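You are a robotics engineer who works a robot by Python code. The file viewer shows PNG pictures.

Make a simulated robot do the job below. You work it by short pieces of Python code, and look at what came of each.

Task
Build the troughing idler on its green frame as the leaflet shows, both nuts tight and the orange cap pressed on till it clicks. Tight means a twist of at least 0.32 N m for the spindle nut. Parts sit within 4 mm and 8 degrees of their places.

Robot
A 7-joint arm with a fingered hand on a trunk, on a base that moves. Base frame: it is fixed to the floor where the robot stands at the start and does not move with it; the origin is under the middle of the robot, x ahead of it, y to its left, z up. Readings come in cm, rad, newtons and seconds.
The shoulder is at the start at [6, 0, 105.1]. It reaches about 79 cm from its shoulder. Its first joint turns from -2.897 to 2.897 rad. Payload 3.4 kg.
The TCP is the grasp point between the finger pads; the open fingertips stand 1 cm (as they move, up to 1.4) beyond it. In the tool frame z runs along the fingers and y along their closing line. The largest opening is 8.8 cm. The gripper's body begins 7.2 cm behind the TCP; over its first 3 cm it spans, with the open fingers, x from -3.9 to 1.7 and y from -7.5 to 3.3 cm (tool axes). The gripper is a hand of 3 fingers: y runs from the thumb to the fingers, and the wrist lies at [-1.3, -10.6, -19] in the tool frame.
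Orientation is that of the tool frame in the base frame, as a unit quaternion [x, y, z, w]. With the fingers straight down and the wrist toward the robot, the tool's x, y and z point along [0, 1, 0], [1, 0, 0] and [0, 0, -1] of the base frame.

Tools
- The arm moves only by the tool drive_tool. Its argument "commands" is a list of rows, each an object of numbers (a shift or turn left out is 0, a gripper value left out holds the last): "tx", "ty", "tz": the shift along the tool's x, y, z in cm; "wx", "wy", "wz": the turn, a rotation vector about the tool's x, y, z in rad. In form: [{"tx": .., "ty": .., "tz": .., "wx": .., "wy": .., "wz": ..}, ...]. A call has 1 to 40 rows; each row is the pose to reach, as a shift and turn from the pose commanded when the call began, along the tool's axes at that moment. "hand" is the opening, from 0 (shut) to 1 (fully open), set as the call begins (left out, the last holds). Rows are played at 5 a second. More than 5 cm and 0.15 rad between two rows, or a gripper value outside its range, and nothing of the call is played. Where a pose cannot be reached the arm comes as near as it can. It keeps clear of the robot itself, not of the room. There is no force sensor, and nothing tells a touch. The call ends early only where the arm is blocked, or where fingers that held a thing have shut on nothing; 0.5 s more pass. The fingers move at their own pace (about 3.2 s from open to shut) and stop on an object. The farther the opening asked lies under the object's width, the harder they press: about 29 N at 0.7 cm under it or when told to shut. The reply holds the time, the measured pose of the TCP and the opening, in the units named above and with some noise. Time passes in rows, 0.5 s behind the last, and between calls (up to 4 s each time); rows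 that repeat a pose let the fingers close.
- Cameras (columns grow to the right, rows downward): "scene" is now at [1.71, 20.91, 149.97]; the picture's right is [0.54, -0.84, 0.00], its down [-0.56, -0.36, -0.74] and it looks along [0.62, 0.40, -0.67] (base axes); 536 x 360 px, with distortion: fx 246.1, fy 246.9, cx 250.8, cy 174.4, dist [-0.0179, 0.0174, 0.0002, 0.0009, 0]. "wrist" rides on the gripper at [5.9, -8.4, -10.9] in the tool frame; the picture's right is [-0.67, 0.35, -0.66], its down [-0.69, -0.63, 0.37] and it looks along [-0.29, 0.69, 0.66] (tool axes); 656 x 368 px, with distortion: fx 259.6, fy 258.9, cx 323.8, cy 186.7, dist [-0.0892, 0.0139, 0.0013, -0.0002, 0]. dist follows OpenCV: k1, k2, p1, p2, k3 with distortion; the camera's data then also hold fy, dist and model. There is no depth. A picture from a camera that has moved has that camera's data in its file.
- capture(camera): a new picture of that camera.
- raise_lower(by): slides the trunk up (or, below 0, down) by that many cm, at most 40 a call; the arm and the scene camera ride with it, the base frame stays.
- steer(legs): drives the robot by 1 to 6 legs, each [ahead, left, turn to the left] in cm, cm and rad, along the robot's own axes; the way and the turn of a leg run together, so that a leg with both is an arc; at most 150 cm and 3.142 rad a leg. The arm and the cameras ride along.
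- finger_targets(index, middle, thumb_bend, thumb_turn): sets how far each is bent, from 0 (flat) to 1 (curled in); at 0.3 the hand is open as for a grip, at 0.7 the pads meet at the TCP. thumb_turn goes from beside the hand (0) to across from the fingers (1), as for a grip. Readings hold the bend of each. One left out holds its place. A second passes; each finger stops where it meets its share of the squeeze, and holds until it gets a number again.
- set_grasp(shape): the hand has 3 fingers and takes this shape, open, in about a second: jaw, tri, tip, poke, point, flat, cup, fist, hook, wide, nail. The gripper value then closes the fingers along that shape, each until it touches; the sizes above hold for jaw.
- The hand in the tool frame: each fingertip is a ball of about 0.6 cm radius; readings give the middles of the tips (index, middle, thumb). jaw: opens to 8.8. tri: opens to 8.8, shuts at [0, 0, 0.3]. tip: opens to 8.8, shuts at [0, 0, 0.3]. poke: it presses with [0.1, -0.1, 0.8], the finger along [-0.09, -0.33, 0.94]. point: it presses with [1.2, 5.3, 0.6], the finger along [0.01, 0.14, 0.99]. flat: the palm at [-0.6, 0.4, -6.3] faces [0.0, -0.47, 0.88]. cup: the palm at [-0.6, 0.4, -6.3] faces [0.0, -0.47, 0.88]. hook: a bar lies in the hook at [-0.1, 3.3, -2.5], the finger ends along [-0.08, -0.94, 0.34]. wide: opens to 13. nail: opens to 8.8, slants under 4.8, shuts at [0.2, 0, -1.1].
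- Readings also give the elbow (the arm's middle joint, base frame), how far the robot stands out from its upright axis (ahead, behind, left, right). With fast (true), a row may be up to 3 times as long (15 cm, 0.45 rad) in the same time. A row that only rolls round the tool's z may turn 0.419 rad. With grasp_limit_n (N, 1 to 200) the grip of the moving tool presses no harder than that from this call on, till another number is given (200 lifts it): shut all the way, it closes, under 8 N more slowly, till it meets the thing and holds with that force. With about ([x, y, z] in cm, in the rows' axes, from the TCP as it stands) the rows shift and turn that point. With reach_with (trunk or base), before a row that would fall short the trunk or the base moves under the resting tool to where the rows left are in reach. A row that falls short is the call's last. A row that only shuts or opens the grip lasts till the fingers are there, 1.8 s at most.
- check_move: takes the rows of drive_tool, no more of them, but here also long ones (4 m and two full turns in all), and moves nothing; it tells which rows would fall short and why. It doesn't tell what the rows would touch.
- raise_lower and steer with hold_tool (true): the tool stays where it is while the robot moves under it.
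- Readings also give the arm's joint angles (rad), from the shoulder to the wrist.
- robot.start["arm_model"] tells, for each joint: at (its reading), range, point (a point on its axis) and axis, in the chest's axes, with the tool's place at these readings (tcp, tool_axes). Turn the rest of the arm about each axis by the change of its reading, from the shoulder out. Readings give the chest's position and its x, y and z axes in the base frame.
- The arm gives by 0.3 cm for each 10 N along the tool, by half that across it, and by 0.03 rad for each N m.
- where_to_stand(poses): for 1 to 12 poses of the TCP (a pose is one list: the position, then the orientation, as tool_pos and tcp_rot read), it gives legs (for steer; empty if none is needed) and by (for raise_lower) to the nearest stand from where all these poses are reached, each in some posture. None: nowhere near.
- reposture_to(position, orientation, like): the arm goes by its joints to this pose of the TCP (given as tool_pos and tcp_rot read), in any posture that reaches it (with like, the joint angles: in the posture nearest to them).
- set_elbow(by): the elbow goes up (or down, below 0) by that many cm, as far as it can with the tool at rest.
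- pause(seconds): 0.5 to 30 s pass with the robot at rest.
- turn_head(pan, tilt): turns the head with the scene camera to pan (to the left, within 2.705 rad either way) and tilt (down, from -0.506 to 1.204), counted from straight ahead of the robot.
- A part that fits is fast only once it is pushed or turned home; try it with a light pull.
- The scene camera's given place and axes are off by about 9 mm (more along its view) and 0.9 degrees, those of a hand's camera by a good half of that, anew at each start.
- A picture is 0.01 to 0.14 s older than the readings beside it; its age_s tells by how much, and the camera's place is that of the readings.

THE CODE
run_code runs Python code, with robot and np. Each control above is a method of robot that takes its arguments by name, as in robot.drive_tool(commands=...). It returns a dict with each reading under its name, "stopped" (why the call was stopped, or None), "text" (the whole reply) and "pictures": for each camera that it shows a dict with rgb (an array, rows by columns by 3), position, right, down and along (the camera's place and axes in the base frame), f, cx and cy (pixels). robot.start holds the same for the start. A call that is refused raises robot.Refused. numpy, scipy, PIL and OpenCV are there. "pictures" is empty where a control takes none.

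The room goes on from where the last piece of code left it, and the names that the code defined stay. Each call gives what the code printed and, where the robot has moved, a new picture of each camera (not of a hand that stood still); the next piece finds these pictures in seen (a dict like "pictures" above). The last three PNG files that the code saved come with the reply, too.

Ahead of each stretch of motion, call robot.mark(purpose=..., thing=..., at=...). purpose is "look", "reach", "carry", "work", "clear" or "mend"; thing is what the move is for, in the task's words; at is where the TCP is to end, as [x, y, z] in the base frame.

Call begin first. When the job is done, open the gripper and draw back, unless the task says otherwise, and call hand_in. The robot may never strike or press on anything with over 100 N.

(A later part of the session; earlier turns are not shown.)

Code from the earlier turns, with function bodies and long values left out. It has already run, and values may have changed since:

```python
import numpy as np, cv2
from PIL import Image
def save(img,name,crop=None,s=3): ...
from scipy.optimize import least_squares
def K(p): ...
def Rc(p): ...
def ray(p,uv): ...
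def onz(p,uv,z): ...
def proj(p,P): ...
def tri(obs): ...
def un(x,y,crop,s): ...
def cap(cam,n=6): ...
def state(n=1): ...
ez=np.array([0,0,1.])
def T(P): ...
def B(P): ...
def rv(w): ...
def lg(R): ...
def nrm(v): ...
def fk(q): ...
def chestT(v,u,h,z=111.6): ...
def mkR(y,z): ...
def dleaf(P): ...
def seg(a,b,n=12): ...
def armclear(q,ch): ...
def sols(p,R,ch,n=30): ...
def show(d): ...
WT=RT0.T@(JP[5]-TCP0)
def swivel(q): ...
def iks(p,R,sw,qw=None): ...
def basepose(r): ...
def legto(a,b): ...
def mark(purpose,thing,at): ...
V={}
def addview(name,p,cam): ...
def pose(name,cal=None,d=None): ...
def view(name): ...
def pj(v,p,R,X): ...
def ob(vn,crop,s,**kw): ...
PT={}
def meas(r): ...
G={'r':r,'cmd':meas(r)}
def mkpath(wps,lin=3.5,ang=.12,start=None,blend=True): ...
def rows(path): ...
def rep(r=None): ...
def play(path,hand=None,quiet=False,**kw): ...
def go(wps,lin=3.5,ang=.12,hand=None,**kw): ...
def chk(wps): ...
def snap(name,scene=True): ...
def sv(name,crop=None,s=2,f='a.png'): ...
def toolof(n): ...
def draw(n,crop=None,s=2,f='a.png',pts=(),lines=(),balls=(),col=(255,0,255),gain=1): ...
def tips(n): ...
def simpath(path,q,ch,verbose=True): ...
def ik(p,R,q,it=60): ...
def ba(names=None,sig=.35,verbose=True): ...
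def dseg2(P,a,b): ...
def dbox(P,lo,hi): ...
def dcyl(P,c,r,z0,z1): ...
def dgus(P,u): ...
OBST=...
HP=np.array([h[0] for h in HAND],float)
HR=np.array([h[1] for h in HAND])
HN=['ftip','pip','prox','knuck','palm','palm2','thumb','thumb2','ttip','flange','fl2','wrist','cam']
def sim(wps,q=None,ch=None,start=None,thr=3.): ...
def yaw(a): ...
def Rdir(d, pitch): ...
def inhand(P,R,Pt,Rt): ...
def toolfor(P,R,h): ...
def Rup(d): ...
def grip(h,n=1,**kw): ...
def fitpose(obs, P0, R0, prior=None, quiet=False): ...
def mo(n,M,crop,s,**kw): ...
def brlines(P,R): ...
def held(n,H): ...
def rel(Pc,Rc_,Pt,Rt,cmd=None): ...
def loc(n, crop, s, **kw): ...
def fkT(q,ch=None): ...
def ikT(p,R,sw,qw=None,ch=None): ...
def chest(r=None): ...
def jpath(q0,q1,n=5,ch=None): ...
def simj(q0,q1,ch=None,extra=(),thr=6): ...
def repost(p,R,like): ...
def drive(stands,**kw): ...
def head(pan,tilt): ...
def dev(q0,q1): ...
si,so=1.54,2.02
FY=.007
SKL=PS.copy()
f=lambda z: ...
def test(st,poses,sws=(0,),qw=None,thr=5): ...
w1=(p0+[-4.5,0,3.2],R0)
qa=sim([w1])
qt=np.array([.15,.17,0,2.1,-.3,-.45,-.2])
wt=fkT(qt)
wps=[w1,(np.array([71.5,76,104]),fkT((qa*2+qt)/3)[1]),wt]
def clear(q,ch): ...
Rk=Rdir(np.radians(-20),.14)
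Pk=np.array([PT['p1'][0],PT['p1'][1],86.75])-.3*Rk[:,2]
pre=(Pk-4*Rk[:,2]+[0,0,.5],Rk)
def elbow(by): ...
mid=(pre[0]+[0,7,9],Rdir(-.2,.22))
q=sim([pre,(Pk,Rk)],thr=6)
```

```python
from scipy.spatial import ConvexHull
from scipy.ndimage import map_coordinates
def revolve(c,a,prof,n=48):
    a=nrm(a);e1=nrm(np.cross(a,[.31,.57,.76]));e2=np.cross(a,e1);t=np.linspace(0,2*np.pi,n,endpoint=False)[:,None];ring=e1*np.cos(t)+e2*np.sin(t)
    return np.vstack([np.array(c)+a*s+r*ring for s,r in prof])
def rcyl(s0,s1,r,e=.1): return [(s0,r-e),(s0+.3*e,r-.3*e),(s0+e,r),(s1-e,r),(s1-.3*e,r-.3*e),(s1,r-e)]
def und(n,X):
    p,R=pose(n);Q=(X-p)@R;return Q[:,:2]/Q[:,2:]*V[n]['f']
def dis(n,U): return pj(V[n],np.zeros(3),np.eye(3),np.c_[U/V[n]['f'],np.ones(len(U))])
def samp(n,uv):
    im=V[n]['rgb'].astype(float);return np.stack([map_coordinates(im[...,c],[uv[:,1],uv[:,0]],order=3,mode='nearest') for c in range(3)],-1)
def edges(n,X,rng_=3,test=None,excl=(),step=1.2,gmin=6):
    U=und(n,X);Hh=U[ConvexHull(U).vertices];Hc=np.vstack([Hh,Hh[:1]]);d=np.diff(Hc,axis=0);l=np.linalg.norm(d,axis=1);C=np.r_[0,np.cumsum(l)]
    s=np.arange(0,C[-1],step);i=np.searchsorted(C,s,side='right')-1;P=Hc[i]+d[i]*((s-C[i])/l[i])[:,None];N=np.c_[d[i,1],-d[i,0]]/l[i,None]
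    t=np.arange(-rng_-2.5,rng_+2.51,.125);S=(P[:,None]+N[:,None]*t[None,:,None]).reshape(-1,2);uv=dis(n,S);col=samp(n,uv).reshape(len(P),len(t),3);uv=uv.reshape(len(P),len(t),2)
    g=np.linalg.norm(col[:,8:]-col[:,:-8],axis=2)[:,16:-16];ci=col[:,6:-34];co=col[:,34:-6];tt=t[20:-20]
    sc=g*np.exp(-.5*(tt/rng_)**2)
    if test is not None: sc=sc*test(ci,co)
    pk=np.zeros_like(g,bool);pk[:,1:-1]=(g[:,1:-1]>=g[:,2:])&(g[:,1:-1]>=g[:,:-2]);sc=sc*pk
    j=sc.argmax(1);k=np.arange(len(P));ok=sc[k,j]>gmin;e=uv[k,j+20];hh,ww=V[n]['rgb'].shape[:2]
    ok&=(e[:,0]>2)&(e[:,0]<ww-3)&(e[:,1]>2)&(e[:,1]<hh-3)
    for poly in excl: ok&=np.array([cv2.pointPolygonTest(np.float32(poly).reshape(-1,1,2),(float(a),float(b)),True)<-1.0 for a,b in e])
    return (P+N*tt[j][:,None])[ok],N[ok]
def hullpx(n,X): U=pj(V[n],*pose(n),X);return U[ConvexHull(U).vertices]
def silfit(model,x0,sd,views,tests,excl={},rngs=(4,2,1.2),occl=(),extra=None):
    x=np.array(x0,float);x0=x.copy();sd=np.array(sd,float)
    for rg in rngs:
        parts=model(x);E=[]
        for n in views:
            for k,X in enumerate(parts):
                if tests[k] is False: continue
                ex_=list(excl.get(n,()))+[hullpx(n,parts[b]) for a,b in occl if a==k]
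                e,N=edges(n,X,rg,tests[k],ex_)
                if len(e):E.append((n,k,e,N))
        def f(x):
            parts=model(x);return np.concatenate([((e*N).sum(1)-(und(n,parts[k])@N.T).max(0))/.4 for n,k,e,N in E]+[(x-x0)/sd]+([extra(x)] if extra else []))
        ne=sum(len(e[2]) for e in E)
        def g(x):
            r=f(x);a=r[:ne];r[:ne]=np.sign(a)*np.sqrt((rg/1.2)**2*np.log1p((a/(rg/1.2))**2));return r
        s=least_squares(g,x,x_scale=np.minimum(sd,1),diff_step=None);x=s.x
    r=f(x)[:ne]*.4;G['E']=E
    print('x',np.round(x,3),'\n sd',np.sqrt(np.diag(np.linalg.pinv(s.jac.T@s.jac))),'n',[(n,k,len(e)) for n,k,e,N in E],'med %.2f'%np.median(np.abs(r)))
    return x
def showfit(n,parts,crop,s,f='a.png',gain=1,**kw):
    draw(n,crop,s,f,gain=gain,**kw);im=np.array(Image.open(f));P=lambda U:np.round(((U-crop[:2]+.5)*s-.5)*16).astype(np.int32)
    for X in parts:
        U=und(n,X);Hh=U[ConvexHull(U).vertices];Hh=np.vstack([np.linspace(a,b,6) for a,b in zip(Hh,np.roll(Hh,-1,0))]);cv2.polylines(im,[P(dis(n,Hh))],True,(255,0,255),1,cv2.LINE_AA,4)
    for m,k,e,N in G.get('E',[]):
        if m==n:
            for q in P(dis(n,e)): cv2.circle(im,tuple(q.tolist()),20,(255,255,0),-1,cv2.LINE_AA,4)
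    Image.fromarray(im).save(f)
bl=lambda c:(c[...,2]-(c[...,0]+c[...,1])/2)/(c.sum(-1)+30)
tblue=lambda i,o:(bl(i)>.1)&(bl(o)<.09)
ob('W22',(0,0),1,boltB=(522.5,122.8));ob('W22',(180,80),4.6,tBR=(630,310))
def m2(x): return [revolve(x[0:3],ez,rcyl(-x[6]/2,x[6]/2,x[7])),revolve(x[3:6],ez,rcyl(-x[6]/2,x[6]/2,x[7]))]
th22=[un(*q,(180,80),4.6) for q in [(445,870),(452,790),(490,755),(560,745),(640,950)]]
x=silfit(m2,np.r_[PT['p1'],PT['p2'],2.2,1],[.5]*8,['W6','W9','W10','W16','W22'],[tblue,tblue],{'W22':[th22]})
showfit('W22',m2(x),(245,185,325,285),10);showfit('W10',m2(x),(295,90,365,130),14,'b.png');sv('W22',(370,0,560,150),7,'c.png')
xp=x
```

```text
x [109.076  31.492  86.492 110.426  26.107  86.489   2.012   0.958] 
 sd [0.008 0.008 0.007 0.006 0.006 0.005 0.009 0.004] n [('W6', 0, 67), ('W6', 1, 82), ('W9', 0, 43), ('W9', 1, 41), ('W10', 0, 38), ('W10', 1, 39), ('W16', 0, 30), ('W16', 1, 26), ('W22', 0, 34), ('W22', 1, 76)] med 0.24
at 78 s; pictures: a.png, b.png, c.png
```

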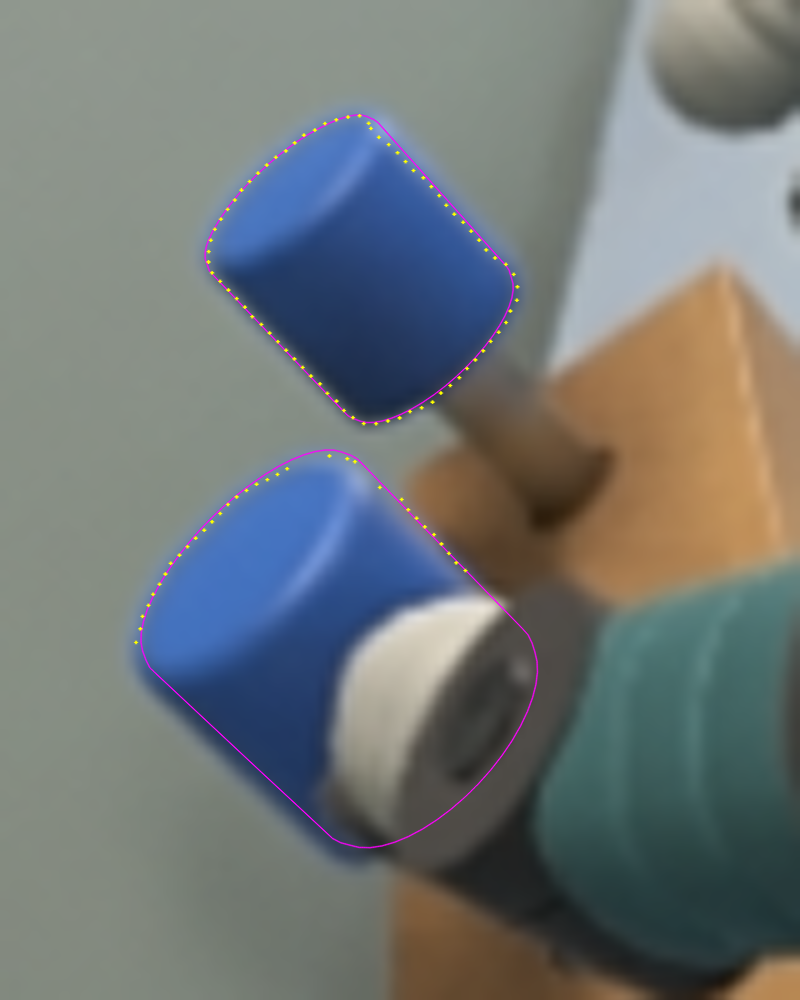

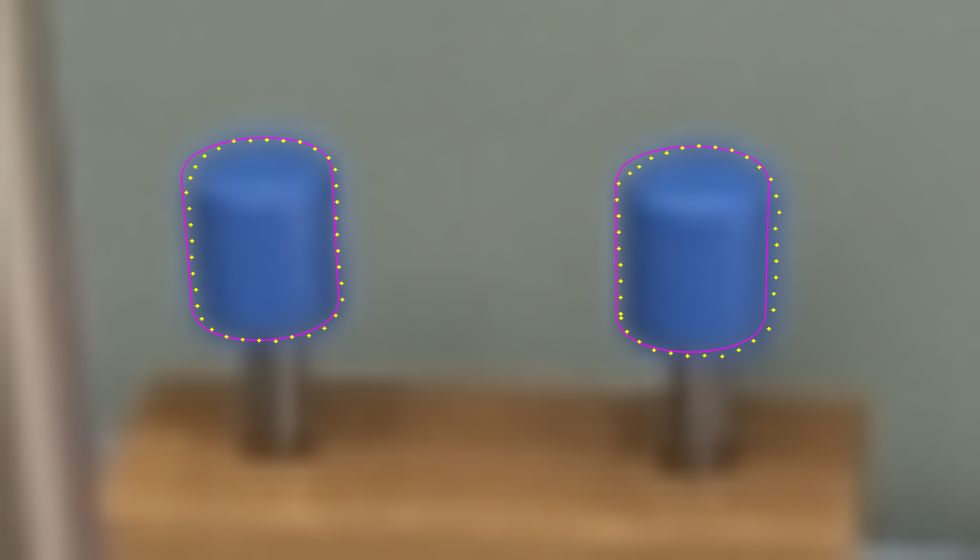

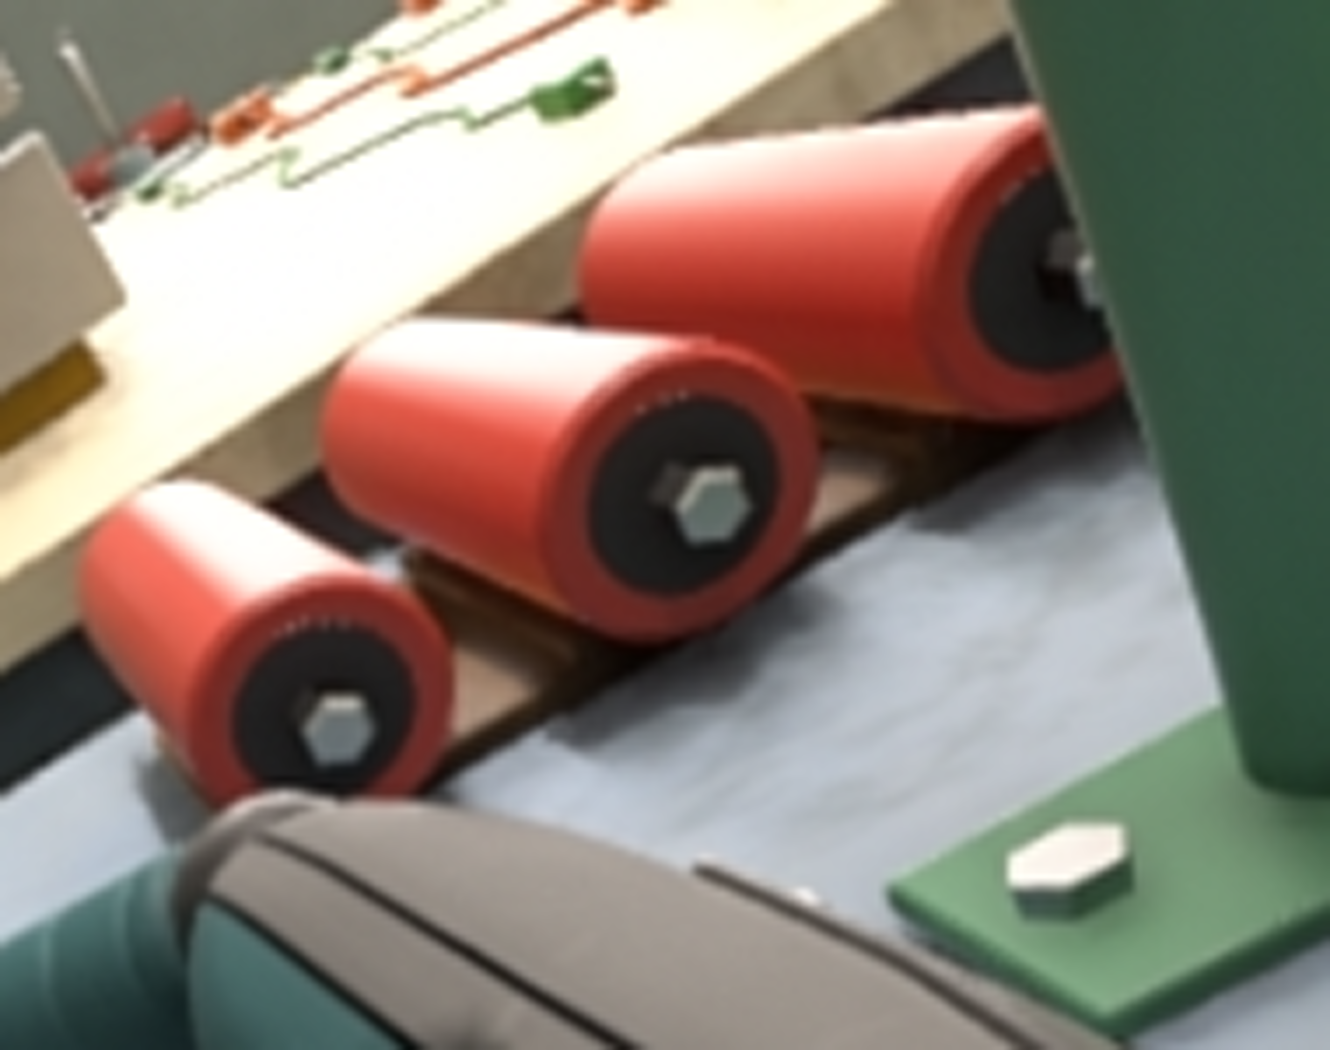

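```python
PR=.97
mh=lambda x:[revolve(x[:3],ez,rcyl(-1,1,PR))]
x1=silfit(mh,xp[:3]+[.05,.05,0],[.5,.5,.01],['W22'],[tblue],{'W22':[th22]},rngs=(4,3,1.5))
showfit('W22',mh(x1),(245,185,325,285),8,'b.png')
x2=silfit(mh,xp[3:6],[.5,.5,.01],['W22'],[tblue],{'W22':[th22]},rngs=(4,3,1.5))
def cmdfor(n,p,R):
    # command that brings the tool to (p,R) as measured in view n
    pm,Rm=toolof(n);pc,Rc_=V[n]['cmd'];return np.array(p,float)+(pc-pm),rv(.5*lg(Rc_@Rm.T))@R
Pk=x1+[0,0,.2]-.27*Rk[:,2]+.05*Rk[:,1]
tg=cmdfor('W22',Pk,Rk);print(tg[0]-Pk)
go([(tg[0]-1.5*Rk[:,2],tg[1]),tg],lin=1.2)
snap('23',False)
th23=[(277,268),(277,250),(287,242),(305,241),(330,290)]
x1=silfit(mh,x1,[.5,.5,.05],['W23'],[tblue],{'W23':[th23]},rngs=(4,3,1.5))
showfit('W23',mh(x1),(260,150,380,290),8,balls=tips('W23'));p,R=toolof('W23');print(R.T@(x1-p),G['r']['fingertips'])
```

```text
x [109.085  31.592  86.499] 
 sd [0.02  0.022 0.01 ] n [('W22', 0, 63)] med 0.16
x [110.406  26.126  86.488] 
 sd [0.018 0.025 0.01 ] n [('W22', 0, 77)] med 0.15
[-0.172  0.031 -0.078]
t 79.7 stop None p [108.71  31.6   86.64] err [ 0.07 -0.07 -0.02] [-0.     0.002  0.001] open 3.78 q [ 0.62  1.48  0.24  1.04  0.5  -0.99  0.98] chest [ 46.3  70.1 111.6]
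x [108.861  31.701  86.633] 
 sd [0.017 0.028 0.016] n [('W23', 0, 81)] med 0.20
[-0.002 -0.193  0.249] [[0.46, 2.42, 0.31], [-0.9, 2.38, 0.29], [0.0, -2.54, 0.15]]
at 80 s; pictures: scene, wrist, b.png, a.png
```

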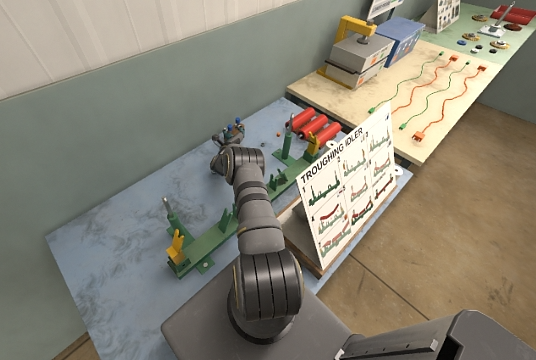

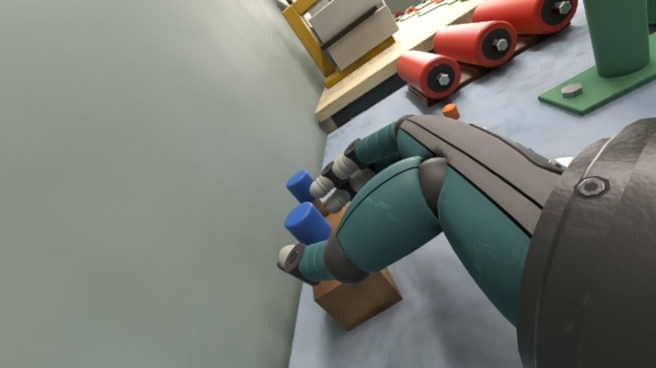

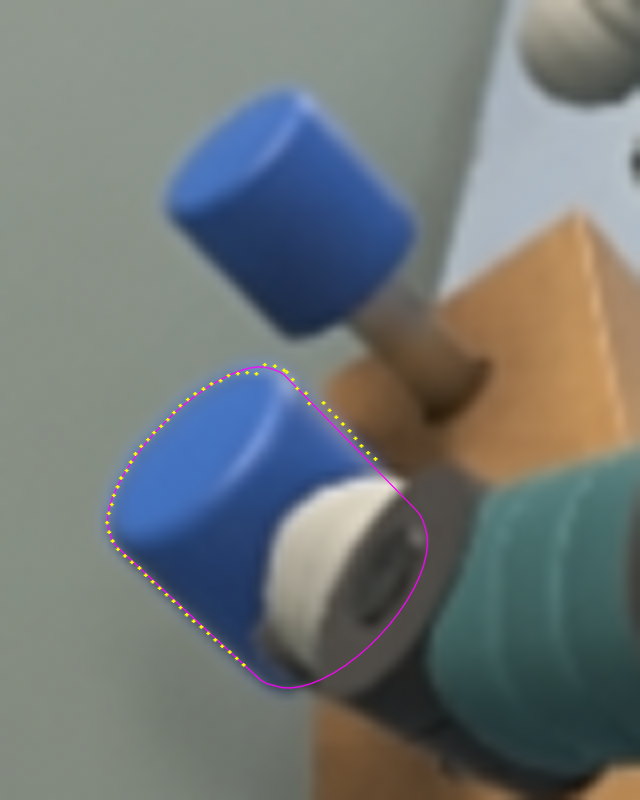

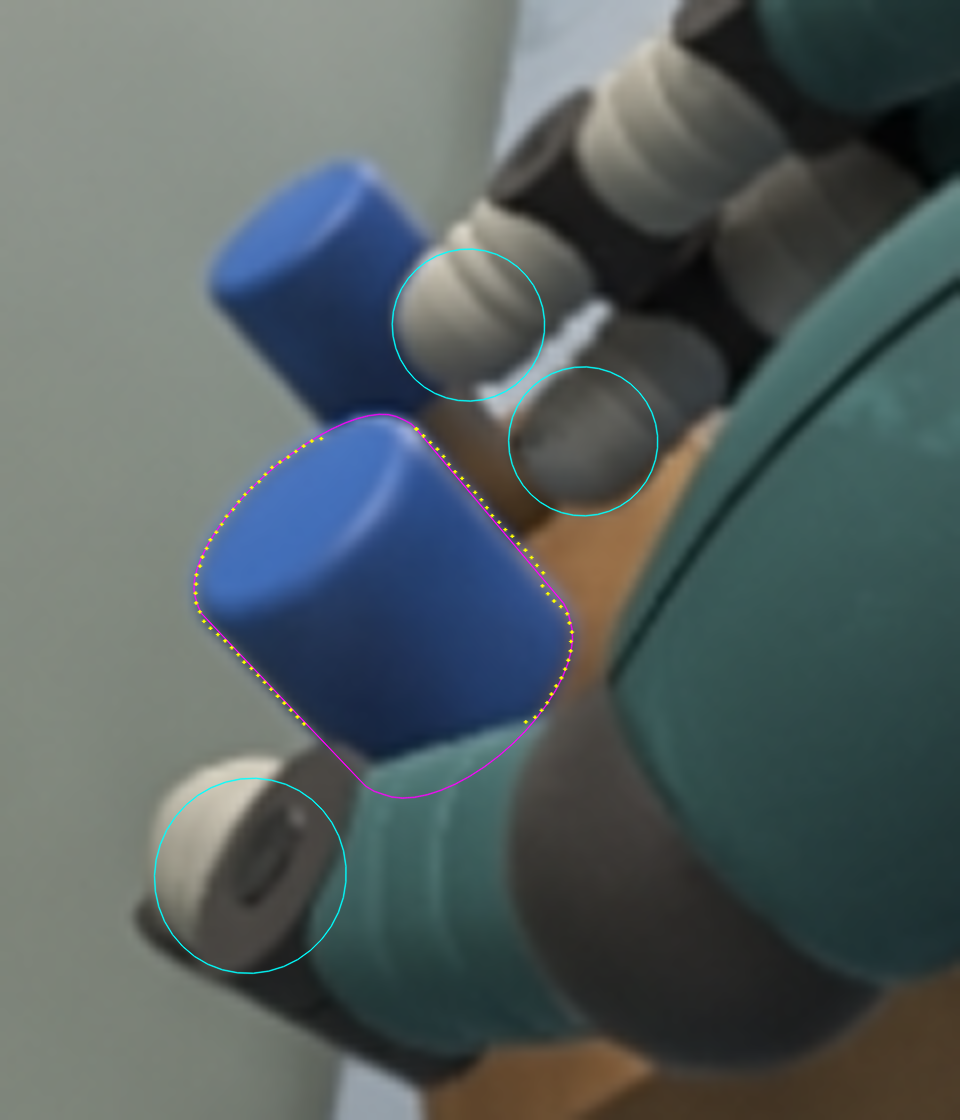

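```python
p0,R0=G['cmd'];pg=(p0+[0,0,.1]-.06*R0[:,1],R0)
play([pg]*3,hand=0,grasp_limit_n=11);print(G['r']['fingertips'])
snap('24',False);showfit('W24',mh(x1),(260,150,380,290),8,'b.png')
if 1.3<G['r']['opening']<2.2:
    mark('carry','first blue pin',(73.8,77.3,85.5))
    go([(pg[0]+[0,0,5],R0)],lin=1.)
    snap('25',False);sv('W25',(260,150,400,290),8);print(G['r']['fingertips'])
```

```text
t 80.9 stop None p [108.84  31.64  86.9 ] err [ 0.18 -0.08  0.14] [-0.     0.002  0.001] open 1.73 q [ 0.62  1.47  0.24  1.05  0.5  -0.99  0.98] chest [ 46.3  70.1 111.6]
[[0.48, 1.33, 0.27], [-0.88, 1.29, 0.3], [0.0, -1.65, 0.27]]
t 82.7 stop None p [108.8   31.73  91.8 ] err [0.13 0.   0.04] [-0.     0.002  0.001] open 1.31 q [ 0.64  1.3   0.25  1.21  0.53 -0.99  0.95] chest [ 46.3  70.1 111.6]
[[0.41, 1.17, 0.32], [-1.07, 1.24, 0.33], [-0.06, -1.5, 0.3]]
at 83 s; pictures: scene, wrist, b.png, a.png
```

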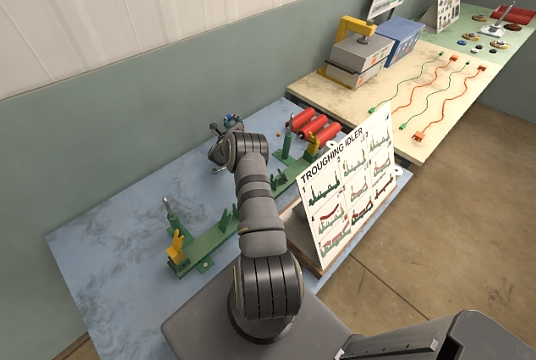

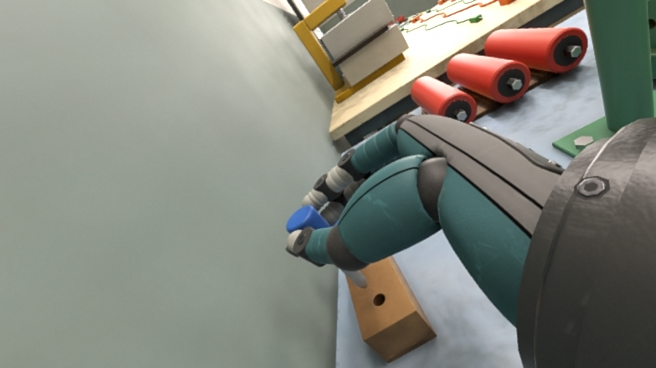

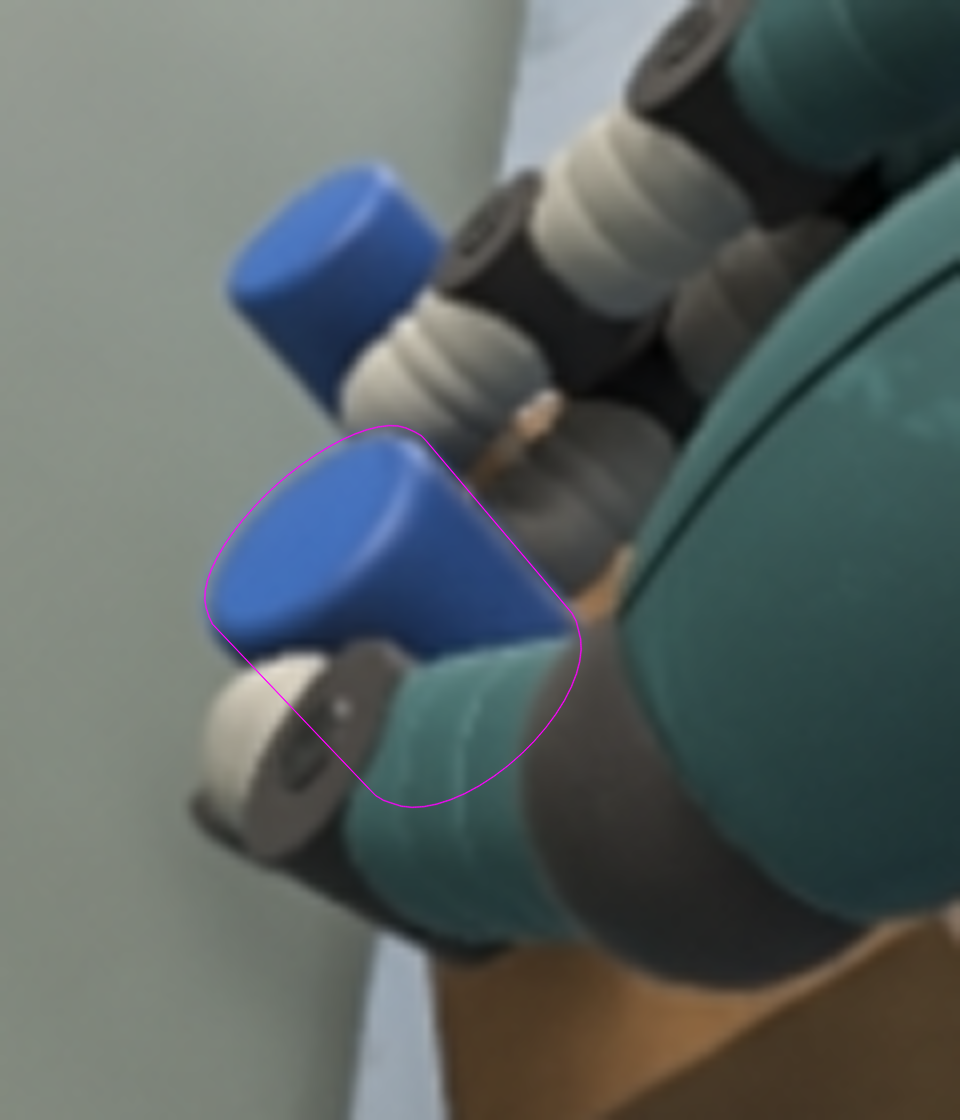

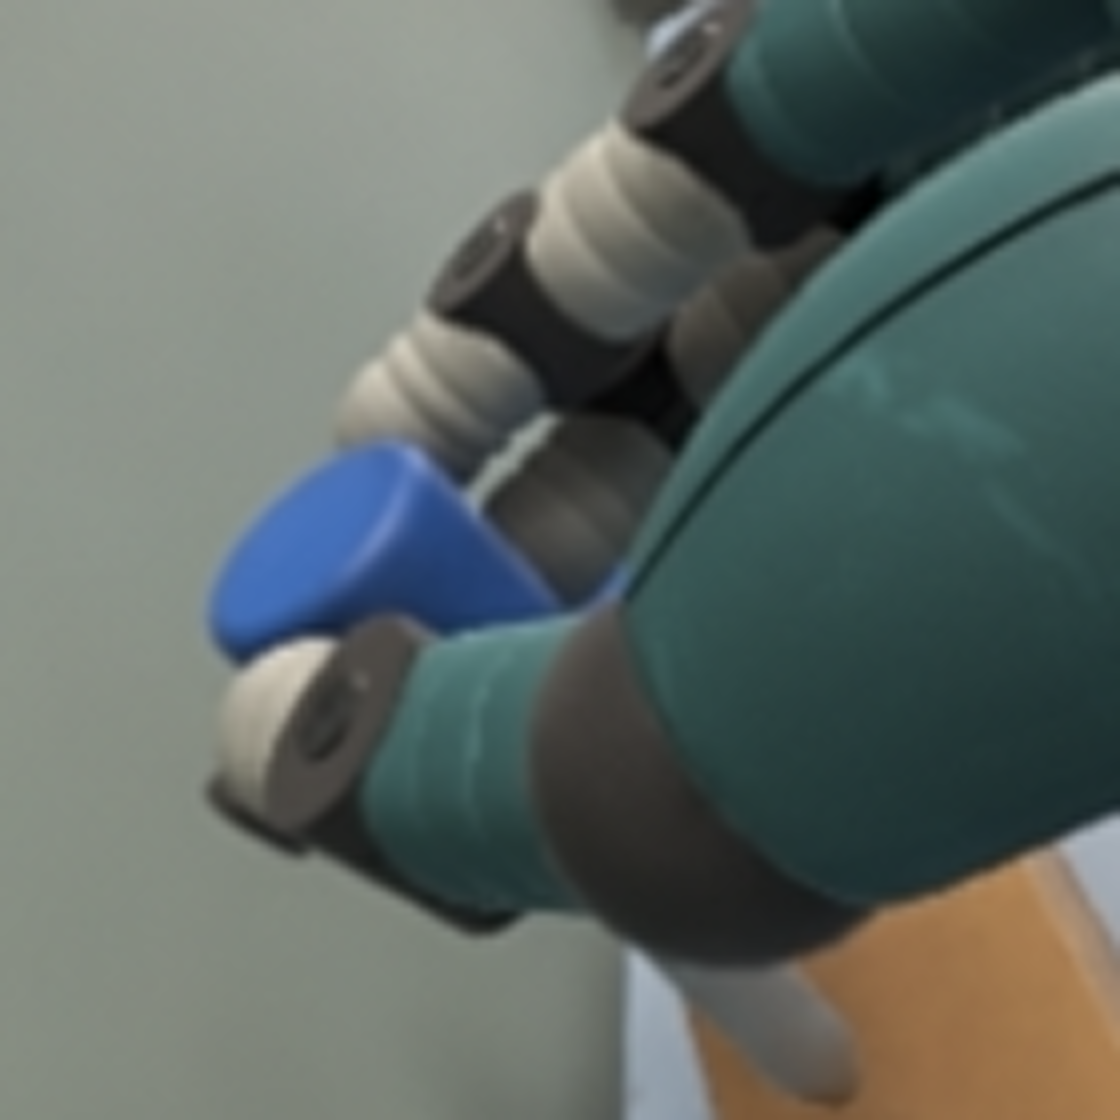

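```python
THM=[un(*q,(260,150),8) for q in [(205,790),(220,700),(250,655),(330,630),(370,612),(430,620),(580,605),(625,590),(660,500),(800,290),(1120,80),(1120,815),(880,910),(800,960),(720,970),(650,950),(480,935)]]
def pinm(x,R0):
    a=rv(R0@[0,x[3],x[4]])@(-R0[:,0]);L=x[5]
    return [revolve(x[:3],a,rcyl(-1,1,PR)),revolve(x[:3],a,[(1,x[6]),(L-x[7],x[6]),(L,x[6]-x[8])])]
def pinaxis(x,R0): return rv(R0@[0,x[3],x[4]])@(-R0[:,0])
p,R=toolof('W25');Rv=Rdir(np.radians(-20),0)
x=silfit(lambda x:pinm(x,Rv),np.r_[p+R@[-.15,-.15,.3],0,0,6,.4,.3,.15],[.07,.05,.07,.015,.015,1,.05,.2,.1],['W25'],[tblue,None],{'W25':[THM]},occl=[(1,0)],rngs=(5,3,1.5))
showfit('W25',pinm(x,Rv),(260,150,400,300),7);print(R.T@(x[:3]-p));xpin=x
w=view('W6')
for q in [(1060,578),(1072,548),(1127,402)]:
    o,d=ray(w,un(*q,(470,0),7));X=onz(w,un(1060,578,(470,0),7),80.05);print(o+d*np.linalg.norm(X[:2]-o[:2])/np.linalg.norm(d[:2]))
```

```text
x [109.148  31.73   91.594  -0.015  -0.024   5.974   0.391   0.458   0.212] 
 sd [0.022 0.038 0.018 0.01  0.008 0.106 0.006 0.082 0.067] n [('W25', 0, 59), ('W25', 1, 45)] med 0.18
[-0.214 -0.23   0.294]
[108.972  23.515  80.05 ]
[108.978  23.508  80.654]
[108.97   23.517  83.436]
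at 83 s; pictures: a.png
```

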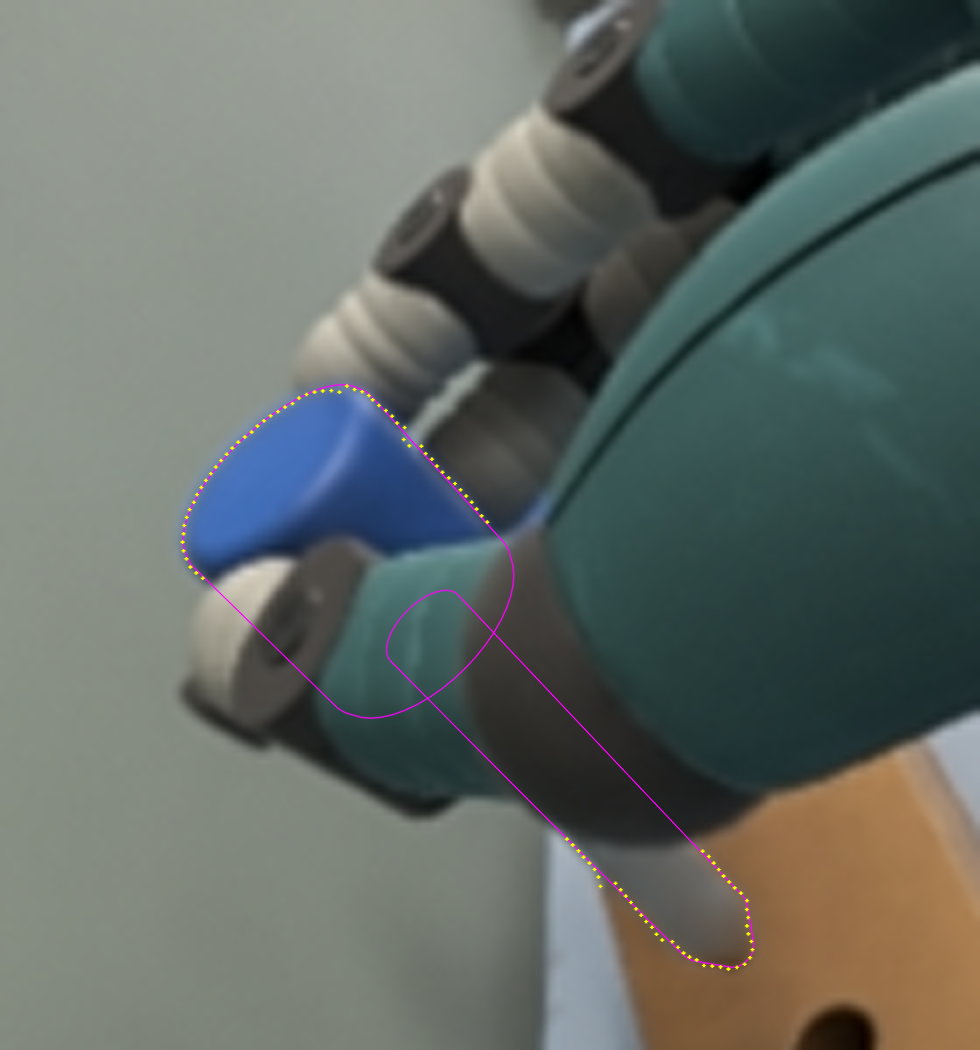

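```python
PL=5.92
def pinpose(x,R0): return x[:3].copy(),rv(R0@[0,x[3],x[4]])@R0
HP1=inhand(*pinpose(xpin,Rv),*toolof('W25'))
RPF=yaw(FY)@mkR([0,1,0],[0,0,-1]);fv=yaw(FY)@[1,0,0];fu=yaw(FY)@[0,1,0]
HL=SKL+yaw(FY)@np.array([-so,0,-1.9])
preL=toolfor(HL-(PL+.9)*fv,RPF,HP1)
qt=np.array([.25,.22,0,2.1,-.1,-.3,.1]);wt=fkT(qt);print(wt[0])
p0,R0=G['cmd'];wps=[(p0+[-3,6,7],R0),wt]
q=sim(wps,thr=6)
ex=[HP1[0]-PL*HP1[1][:,0]]
for v_ in (40,34,28,22): simj(q,q,chestT(v_,69.5,0),ex,thr=8)
ch=chestT(22,69,0);sim([(preL[0]+[0,-1,9],preL[1]),preL,(preL[0]+5.8*fv,preL[1])],q=q,ch=ch,start=fkT(q,ch),thr=6)
```

```text
[103.38   58.905 105.613]
0 [105.7  37.7  98.8] [ 0.64  0.95  0.32  1.66  0.62 -1.13  0.96] sw 0.27 dq 0.07  {'board': (4.0, 'elbow')}
1 [103.4  58.9 105.6] [ 0.37  0.22  0.12  2.1  -0.05 -0.3   0.03] sw 0.03 dq 0.05  {}
[[97.1, 58.4, 105.6], [97.1, 58.4, 105.6], [97.1, 58.4, 105.6], [97.1, 58.4, 105.6], [97.1, 58.4, 105.6], [97.1, 58.4, 105.6], [97.1, 58.4, 105.6]] {'spL': (7.6, 'cam', np.float64(0.0))}
[[91.1, 58.4, 105.6], [91.1, 58.4, 105.6], [91.1, 58.4, 105.6], [91.1, 58.4, 105.6], [91.1, 58.4, 105.6], [91.1, 58.4, 105.6], [91.1, 58.4, 105.6]] {}
[[85.1, 58.4, 105.6], [85.1, 58.4, 105.6], [85.1, 58.4, 105.6], [85.1, 58.4, 105.6], [85.1, 58.4, 105.6], [85.1, 58.4, 105.6], [85.1, 58.4, 105.6]] {'board': (6.8, 'wrist', np.float64(1.0))}
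[[79.1, 58.4, 105.6], [79.1, 58.4, 105.6], [79.1, 58.4, 105.6], [79.1, 58.4, 105.6], [79.1, 58.4, 105.6], [79.1, 58.4, 105.6], [79.1, 58.4, 105.6]] {'board': (5.4, 'fl2', np.float64(1.0))}
0 [67.7 76.5 94.5] [ 0.43  0.49  0.4   1.92 -2.47 -0.81  0.99] sw 0.18 dq 0.14  {'board': (3.7, 'wrist'), 'brL': (2.6, 'ftip')}
1 [67.7 77.5 85.5] [ 0.41  0.75  0.41  1.89 -2.44 -0.61  0.84] sw 0.28 dq 0.04  {'brL': (4.5, 'flange'), 'table': (4.5, 'ftip')}
2 [73.5 77.5 85.5] [ 0.3   0.88  0.33  1.6  -2.52 -0.73  0.97] sw 0.26 dq 0.08  {'table': (4.5, 'ftip'), 'beam': (1.6, 'ftip'), 'brL': (-0.7, 'palm2')}
at 83 s; pictures: none, as the robot has not moved
```

```python
RPL=rv(fv*.5)@RPF
preL=toolfor(HL-(PL+.9)*fv,RPL,HP1);print(preL[0]+preL[1]@WT)
qt=np.array([.08,.1,0,2.15,-.2,-.35,.0]);wt=fkT(qt);print(wt[0])
wps=[(p0+[-3,6,8],R0),wt]
q=sim(wps,thr=6)
for v_,u_ in ((40,70.5),(34,71),(28,71.5),(22,72)): simj(q,q,chestT(v_,u_,0),ex,thr=8)
ch=chestT(22,72,0);sim([(preL[0]+[0,-1,9],preL[1]),preL,(preL[0]+5.8*fv,preL[1])],q=q,ch=ch,start=fkT(q,ch),thr=6)
```

```text
[66.561 58.958 97.202]
[103.928  67.98  110.308]
0 [105.7  37.7  99.8] [ 0.65  0.92  0.32  1.68  0.63 -1.12  0.95] sw 0.26 dq 0.08  {'board': (4.0, 'elbow')}
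1 [103.9  68.  110.3] [ 0.27  0.1   0.2   2.15 -0.17 -0.35 -0.05] sw 0.02 dq 0.06  {}
[[97.6, 68.5, 110.3], [97.6, 68.5, 110.3], [97.6, 68.5, 110.3], [97.6, 68.5, 110.3], [97.6, 68.5, 110.3], [97.6, 68.5, 110.3], [97.6, 68.5, 110.3]] {}
[[91.6, 69.0, 110.3], [91.6, 69.0, 110.3], [91.6, 69.0, 110.3], [91.6, 69.0, 110.3], [91.6, 69.0, 110.3], [91.6, 69.0, 110.3], [91.6, 69.0, 110.3]] {'spL': (7.3, 'ttip', np.float64(1.0))}
[[85.6, 69.5, 110.3], [85.6, 69.5, 110.3], [85.6, 69.5, 110.3], [85.6, 69.5, 110.3], [85.6, 69.5, 110.3], [85.6, 69.5, 110.3], [85.6, 69.5, 110.3]] {'spL': (5.7, 'ttip', np.float64(0.0))}
[[79.6, 70.0, 110.3], [79.6, 70.0, 110.3], [79.6, 70.0, 110.3], [79.6, 70.0, 110.3], [79.6, 70.0, 110.3], [79.6, 70.0, 110.3], [79.6, 70.0, 110.3]] {}
0 [67.8 76.3 94.6] [ 0.48  0.72  0.16  1.79 -2.09 -1.3   0.56] sw 0.10 dq 0.19  {'brL': (3.3, 'ftip'), 'board': (2.4, 'wrist')}
1 [67.8 77.3 85.6] [ 0.46  0.99  0.16  1.69 -2.06 -1.2   0.41] sw 0.14 dq 0.04  {'board': (4.0, 'fore'), 'brL': (5.4, 'palm'), 'table': (3.7, 'ttip'), 'beam': (5.9, 'ttip'), 'forks': (5.8, 'flange')}
2 [73.6 77.4 85.6] [ 0.4   1.12  0.15  1.39 -2.09 -1.26  0.58] sw 0.14 dq 0.08  {'board': (4.9, 'fore'), 'table': (3.7, 'ttip'), 'beam': (0.8, 'ttip'), 'brL': (0.3, 'knuck'), 'forks': (2.0, 'flange')}
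at 83 s; pictures: none, as the robot has not moved
```

```python
RPL=rv(fv*.46)@RPF
preL=toolfor(HL-(PL+.9)*fv,RPL,HP1)
mark('carry','first blue pin',preL[0])
go(wps);drive([(22,72,0)]);head(-.3,.9)
snap('26',False);sv('W26',(260,150,400,300),5,'c.png')
w2=[(preL[0]+[-1,4,13],preL[1]),preL];q=sim(w2,thr=6)
if G['r']['opening']>1 and q[5]<0:
    go(w2,lin=3);snap('27');sv('W27',(240,150,440,340),6);sv('S27',(190,130,310,230),10,'b.png');print(G['r']['fingertips'])
```

```text
t 88.3 stop None p [103.98  68.1  110.36] err [0.06 0.12 0.05] [-0.003  0.002  0.003] open 1.3 q [ 0.25  0.1   0.17  2.14 -0.18 -0.34 -0.03] chest [ 46.3  70.1 111.6]
base [21.65  71.924 -0.002]
t 90.4 stop None p [ 79.42  69.81 110.35] err [0. 0. 0.] [0. 0. 0.] open 1.36 q [ 0.25  0.1   0.17  2.14 -0.18 -0.34 -0.03] chest [ 21.6  71.9 111.7]
0 [66.8 81.4 98.6] [ 0.4   0.54  0.21  1.91 -2.03 -1.21  0.65] sw 0.11 dq 0.18  {'brL': (5.3, 'ttip')}
1 [67.8 77.4 85.6] [ 0.44  0.97  0.15  1.7  -2.06 -1.17  0.43] sw 0.13 dq 0.05  {'brL': (5.4, 'palm'), 'board': (5.3, 'fore'), 'table': (3.7, 'ttip'), 'beam': (5.9, 'ttip')}
t 96.6 stop None p [67.89 77.33 85.82] err [ 0.14 -0.02  0.24] [-0.    -0.001 -0.005] open 1.35 q [ 0.44  0.96  0.15  1.71 -2.06 -1.17  0.43] chest [ 21.8  71.8 111.7]
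[[0.58, 1.15, 0.36], [-0.94, 1.25, 0.41], [0.01, -1.47, 0.19]]
at 97 s; pictures: scene, wrist, c.png, a.png, b.png
```

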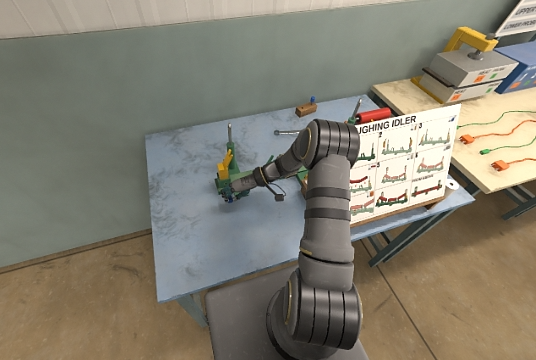

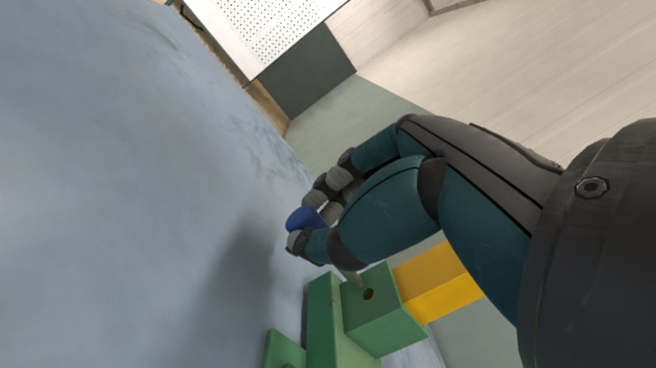

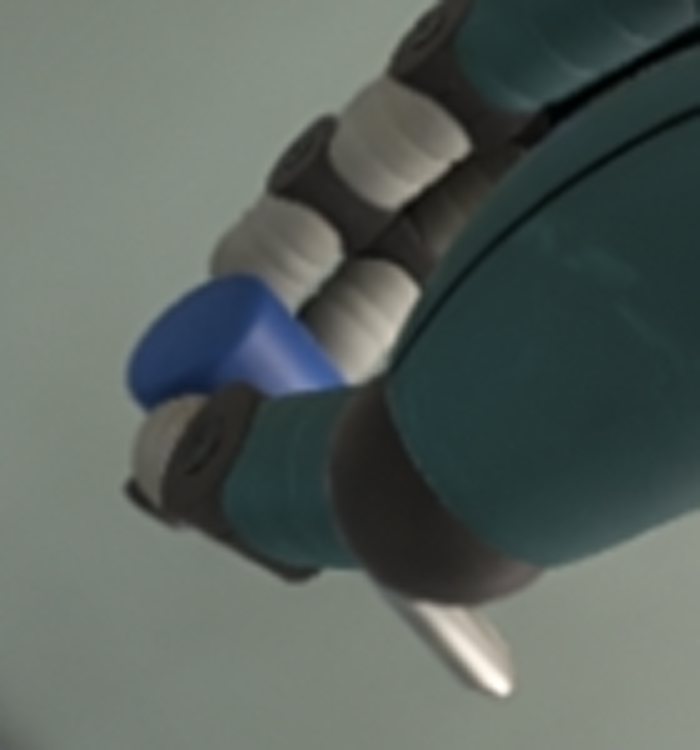

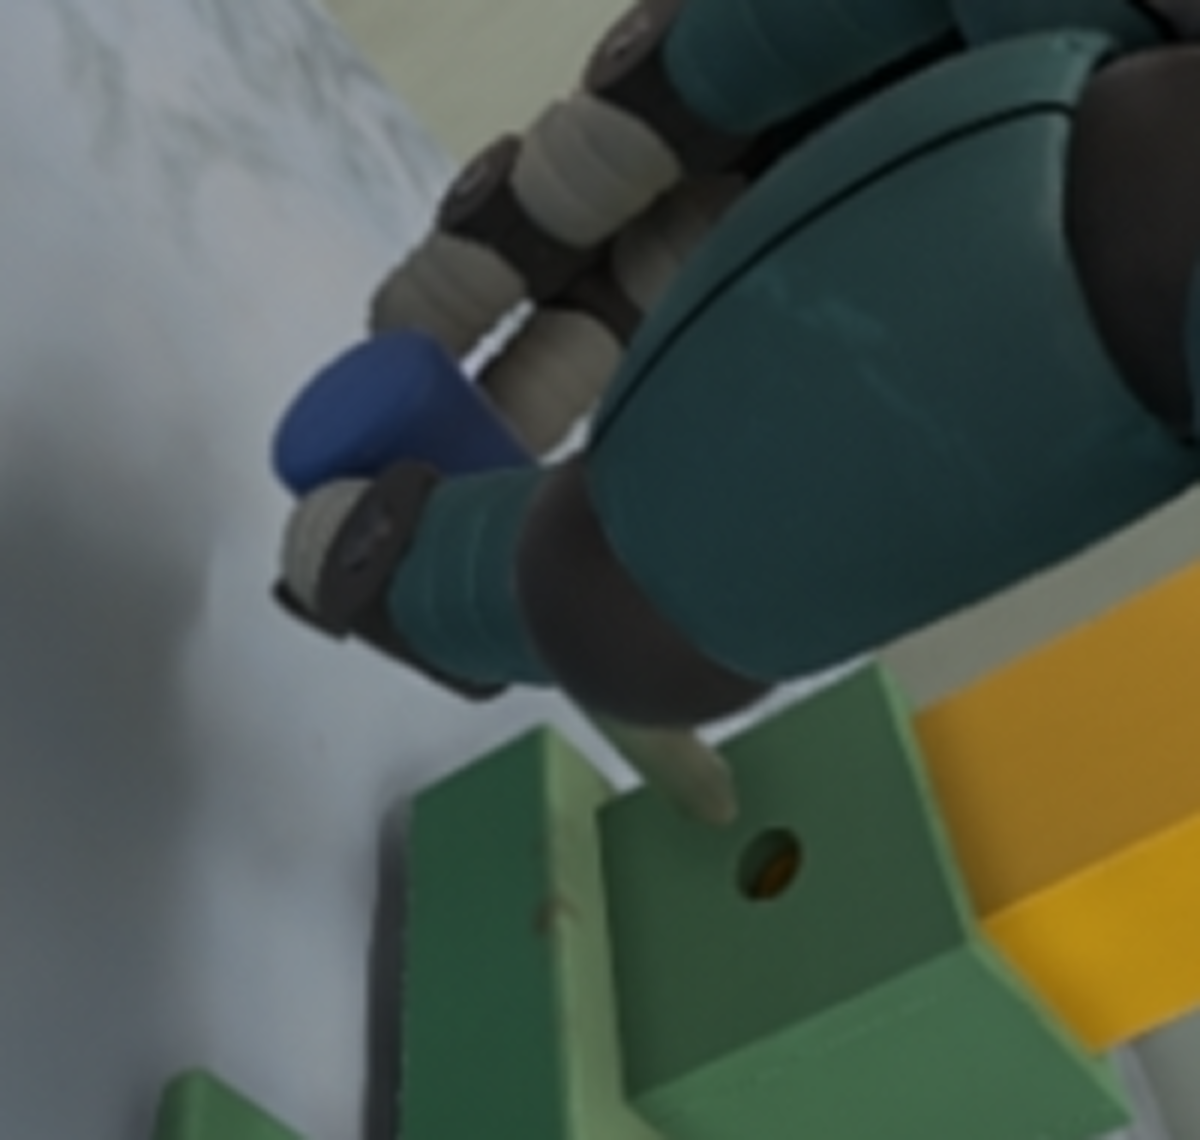

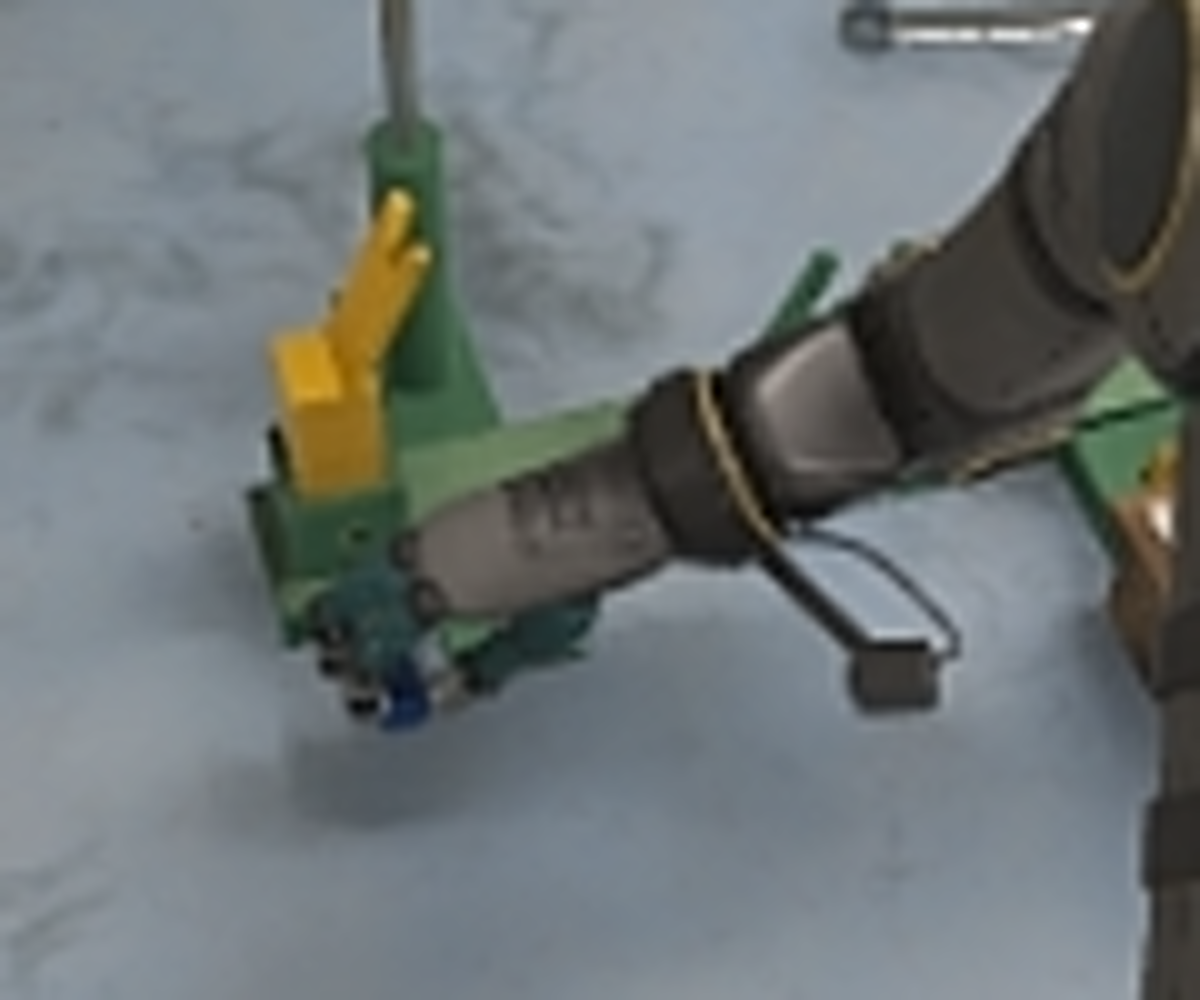

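```python
ob('W18',(90,20),3.6,slFLo=(356,333),slFRo=(162,459),slBRo=(233,634),slH=(175,349),slFLb=(186,264),bmFL=(203,199),bmFLb=(116,166))
ob('W20',(0,20),3,slFLo=(823,422),slFRo=(704,561),slBRo=(722,690),slH=(674,446),slFLb=(647,355),slFRb=(498,474),bmFL=(664,294),bmFLb=(576,265),boltL=(171,423))
ob('W27',(240,150),6,slFLo=(875,660),slFRo=(971,945),slBRo=(1133,1119),slH=(770,864),slFLb=(597,808),slFRb=(627,1101),bmFL=(547,722),bmFLb=(411,801))
ba(verbose=['W27']);print(V['W27']['d'])
Ph,Rh=held('W27',HP1)
x=silfit(lambda x:pinm(x,Rh),np.r_[Ph,0,0,PL,.39,.46,.21],[.05,.04,.05,.02,.02,.001,.001,.001,.001],['W27'],[tblue,None],{'W27':[THM]},occl=[(1,0)],rngs=(3,2,1.5))
Pn,Rn=pinpose(x,Rh);tip=Pn-PL*Rn[:,0];print('tip',tip,'hole',PT['slH'],'axis',-Rn[:,0], 'tip by old fit',Ph-PL*Rh[:,0])
showfit('W27',pinm(x,Rh),(270,190,400,320),8,gain=1.6,pts=[PT['slH']])
```

```text
scene [-0.495  0.16   0.417 -0.     0.02  -0.014] wrist [ 0.407  0.623  0.136 -0.01  -0.     0.004] sd [0.029 0.031 0.054 0.001 0.001 0.001]
{'S0': 0.32, 'S17': 0.41, 'S2': 0.3, 'S21': 0.4, 'W0': 0.23, 'W10': 0.14, 'W18': 0.17, 'W2': 0.25, 'W20': 0.25, 'W22': 0.11, 'W27': 0.27, 'W3': 0.19, 'W4': 0.11, 'W6': 0.15, 'W9': 0.19, 'tips': 0.6}
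bad []
slFLo [74.74 79.2  87.24]; slFRo [74.75 75.2  87.26]; slBRo [78.6  75.16 87.28]; slH [74.69 77.16 85.35]; slFLb [74.89 79.38 83.07]; bmFL [73.88 80.13 83.05]; bmFLb [73.91 80.14 80.8 ]; slFRb [74.65 75.14 83.26]; 
[-0.067 -0.036 -0.03   0.001 -0.     0.001]
x [68.115 77.388 85.437  0.045 -0.006  5.92   0.39   0.46   0.21 ] 
 sd [0.015 0.035 0.015 0.004 0.004 0.001 0.001 0.001 0.001] n [('W27', 0, 60), ('W27', 1, 34)] med 0.18
tip [74.028 77.562 85.217] hole [74.688 77.163 85.345] axis [ 0.999  0.029 -0.037] tip by old fit [74.085 77.375 85.537]
at 97 s; pictures: a.png
```

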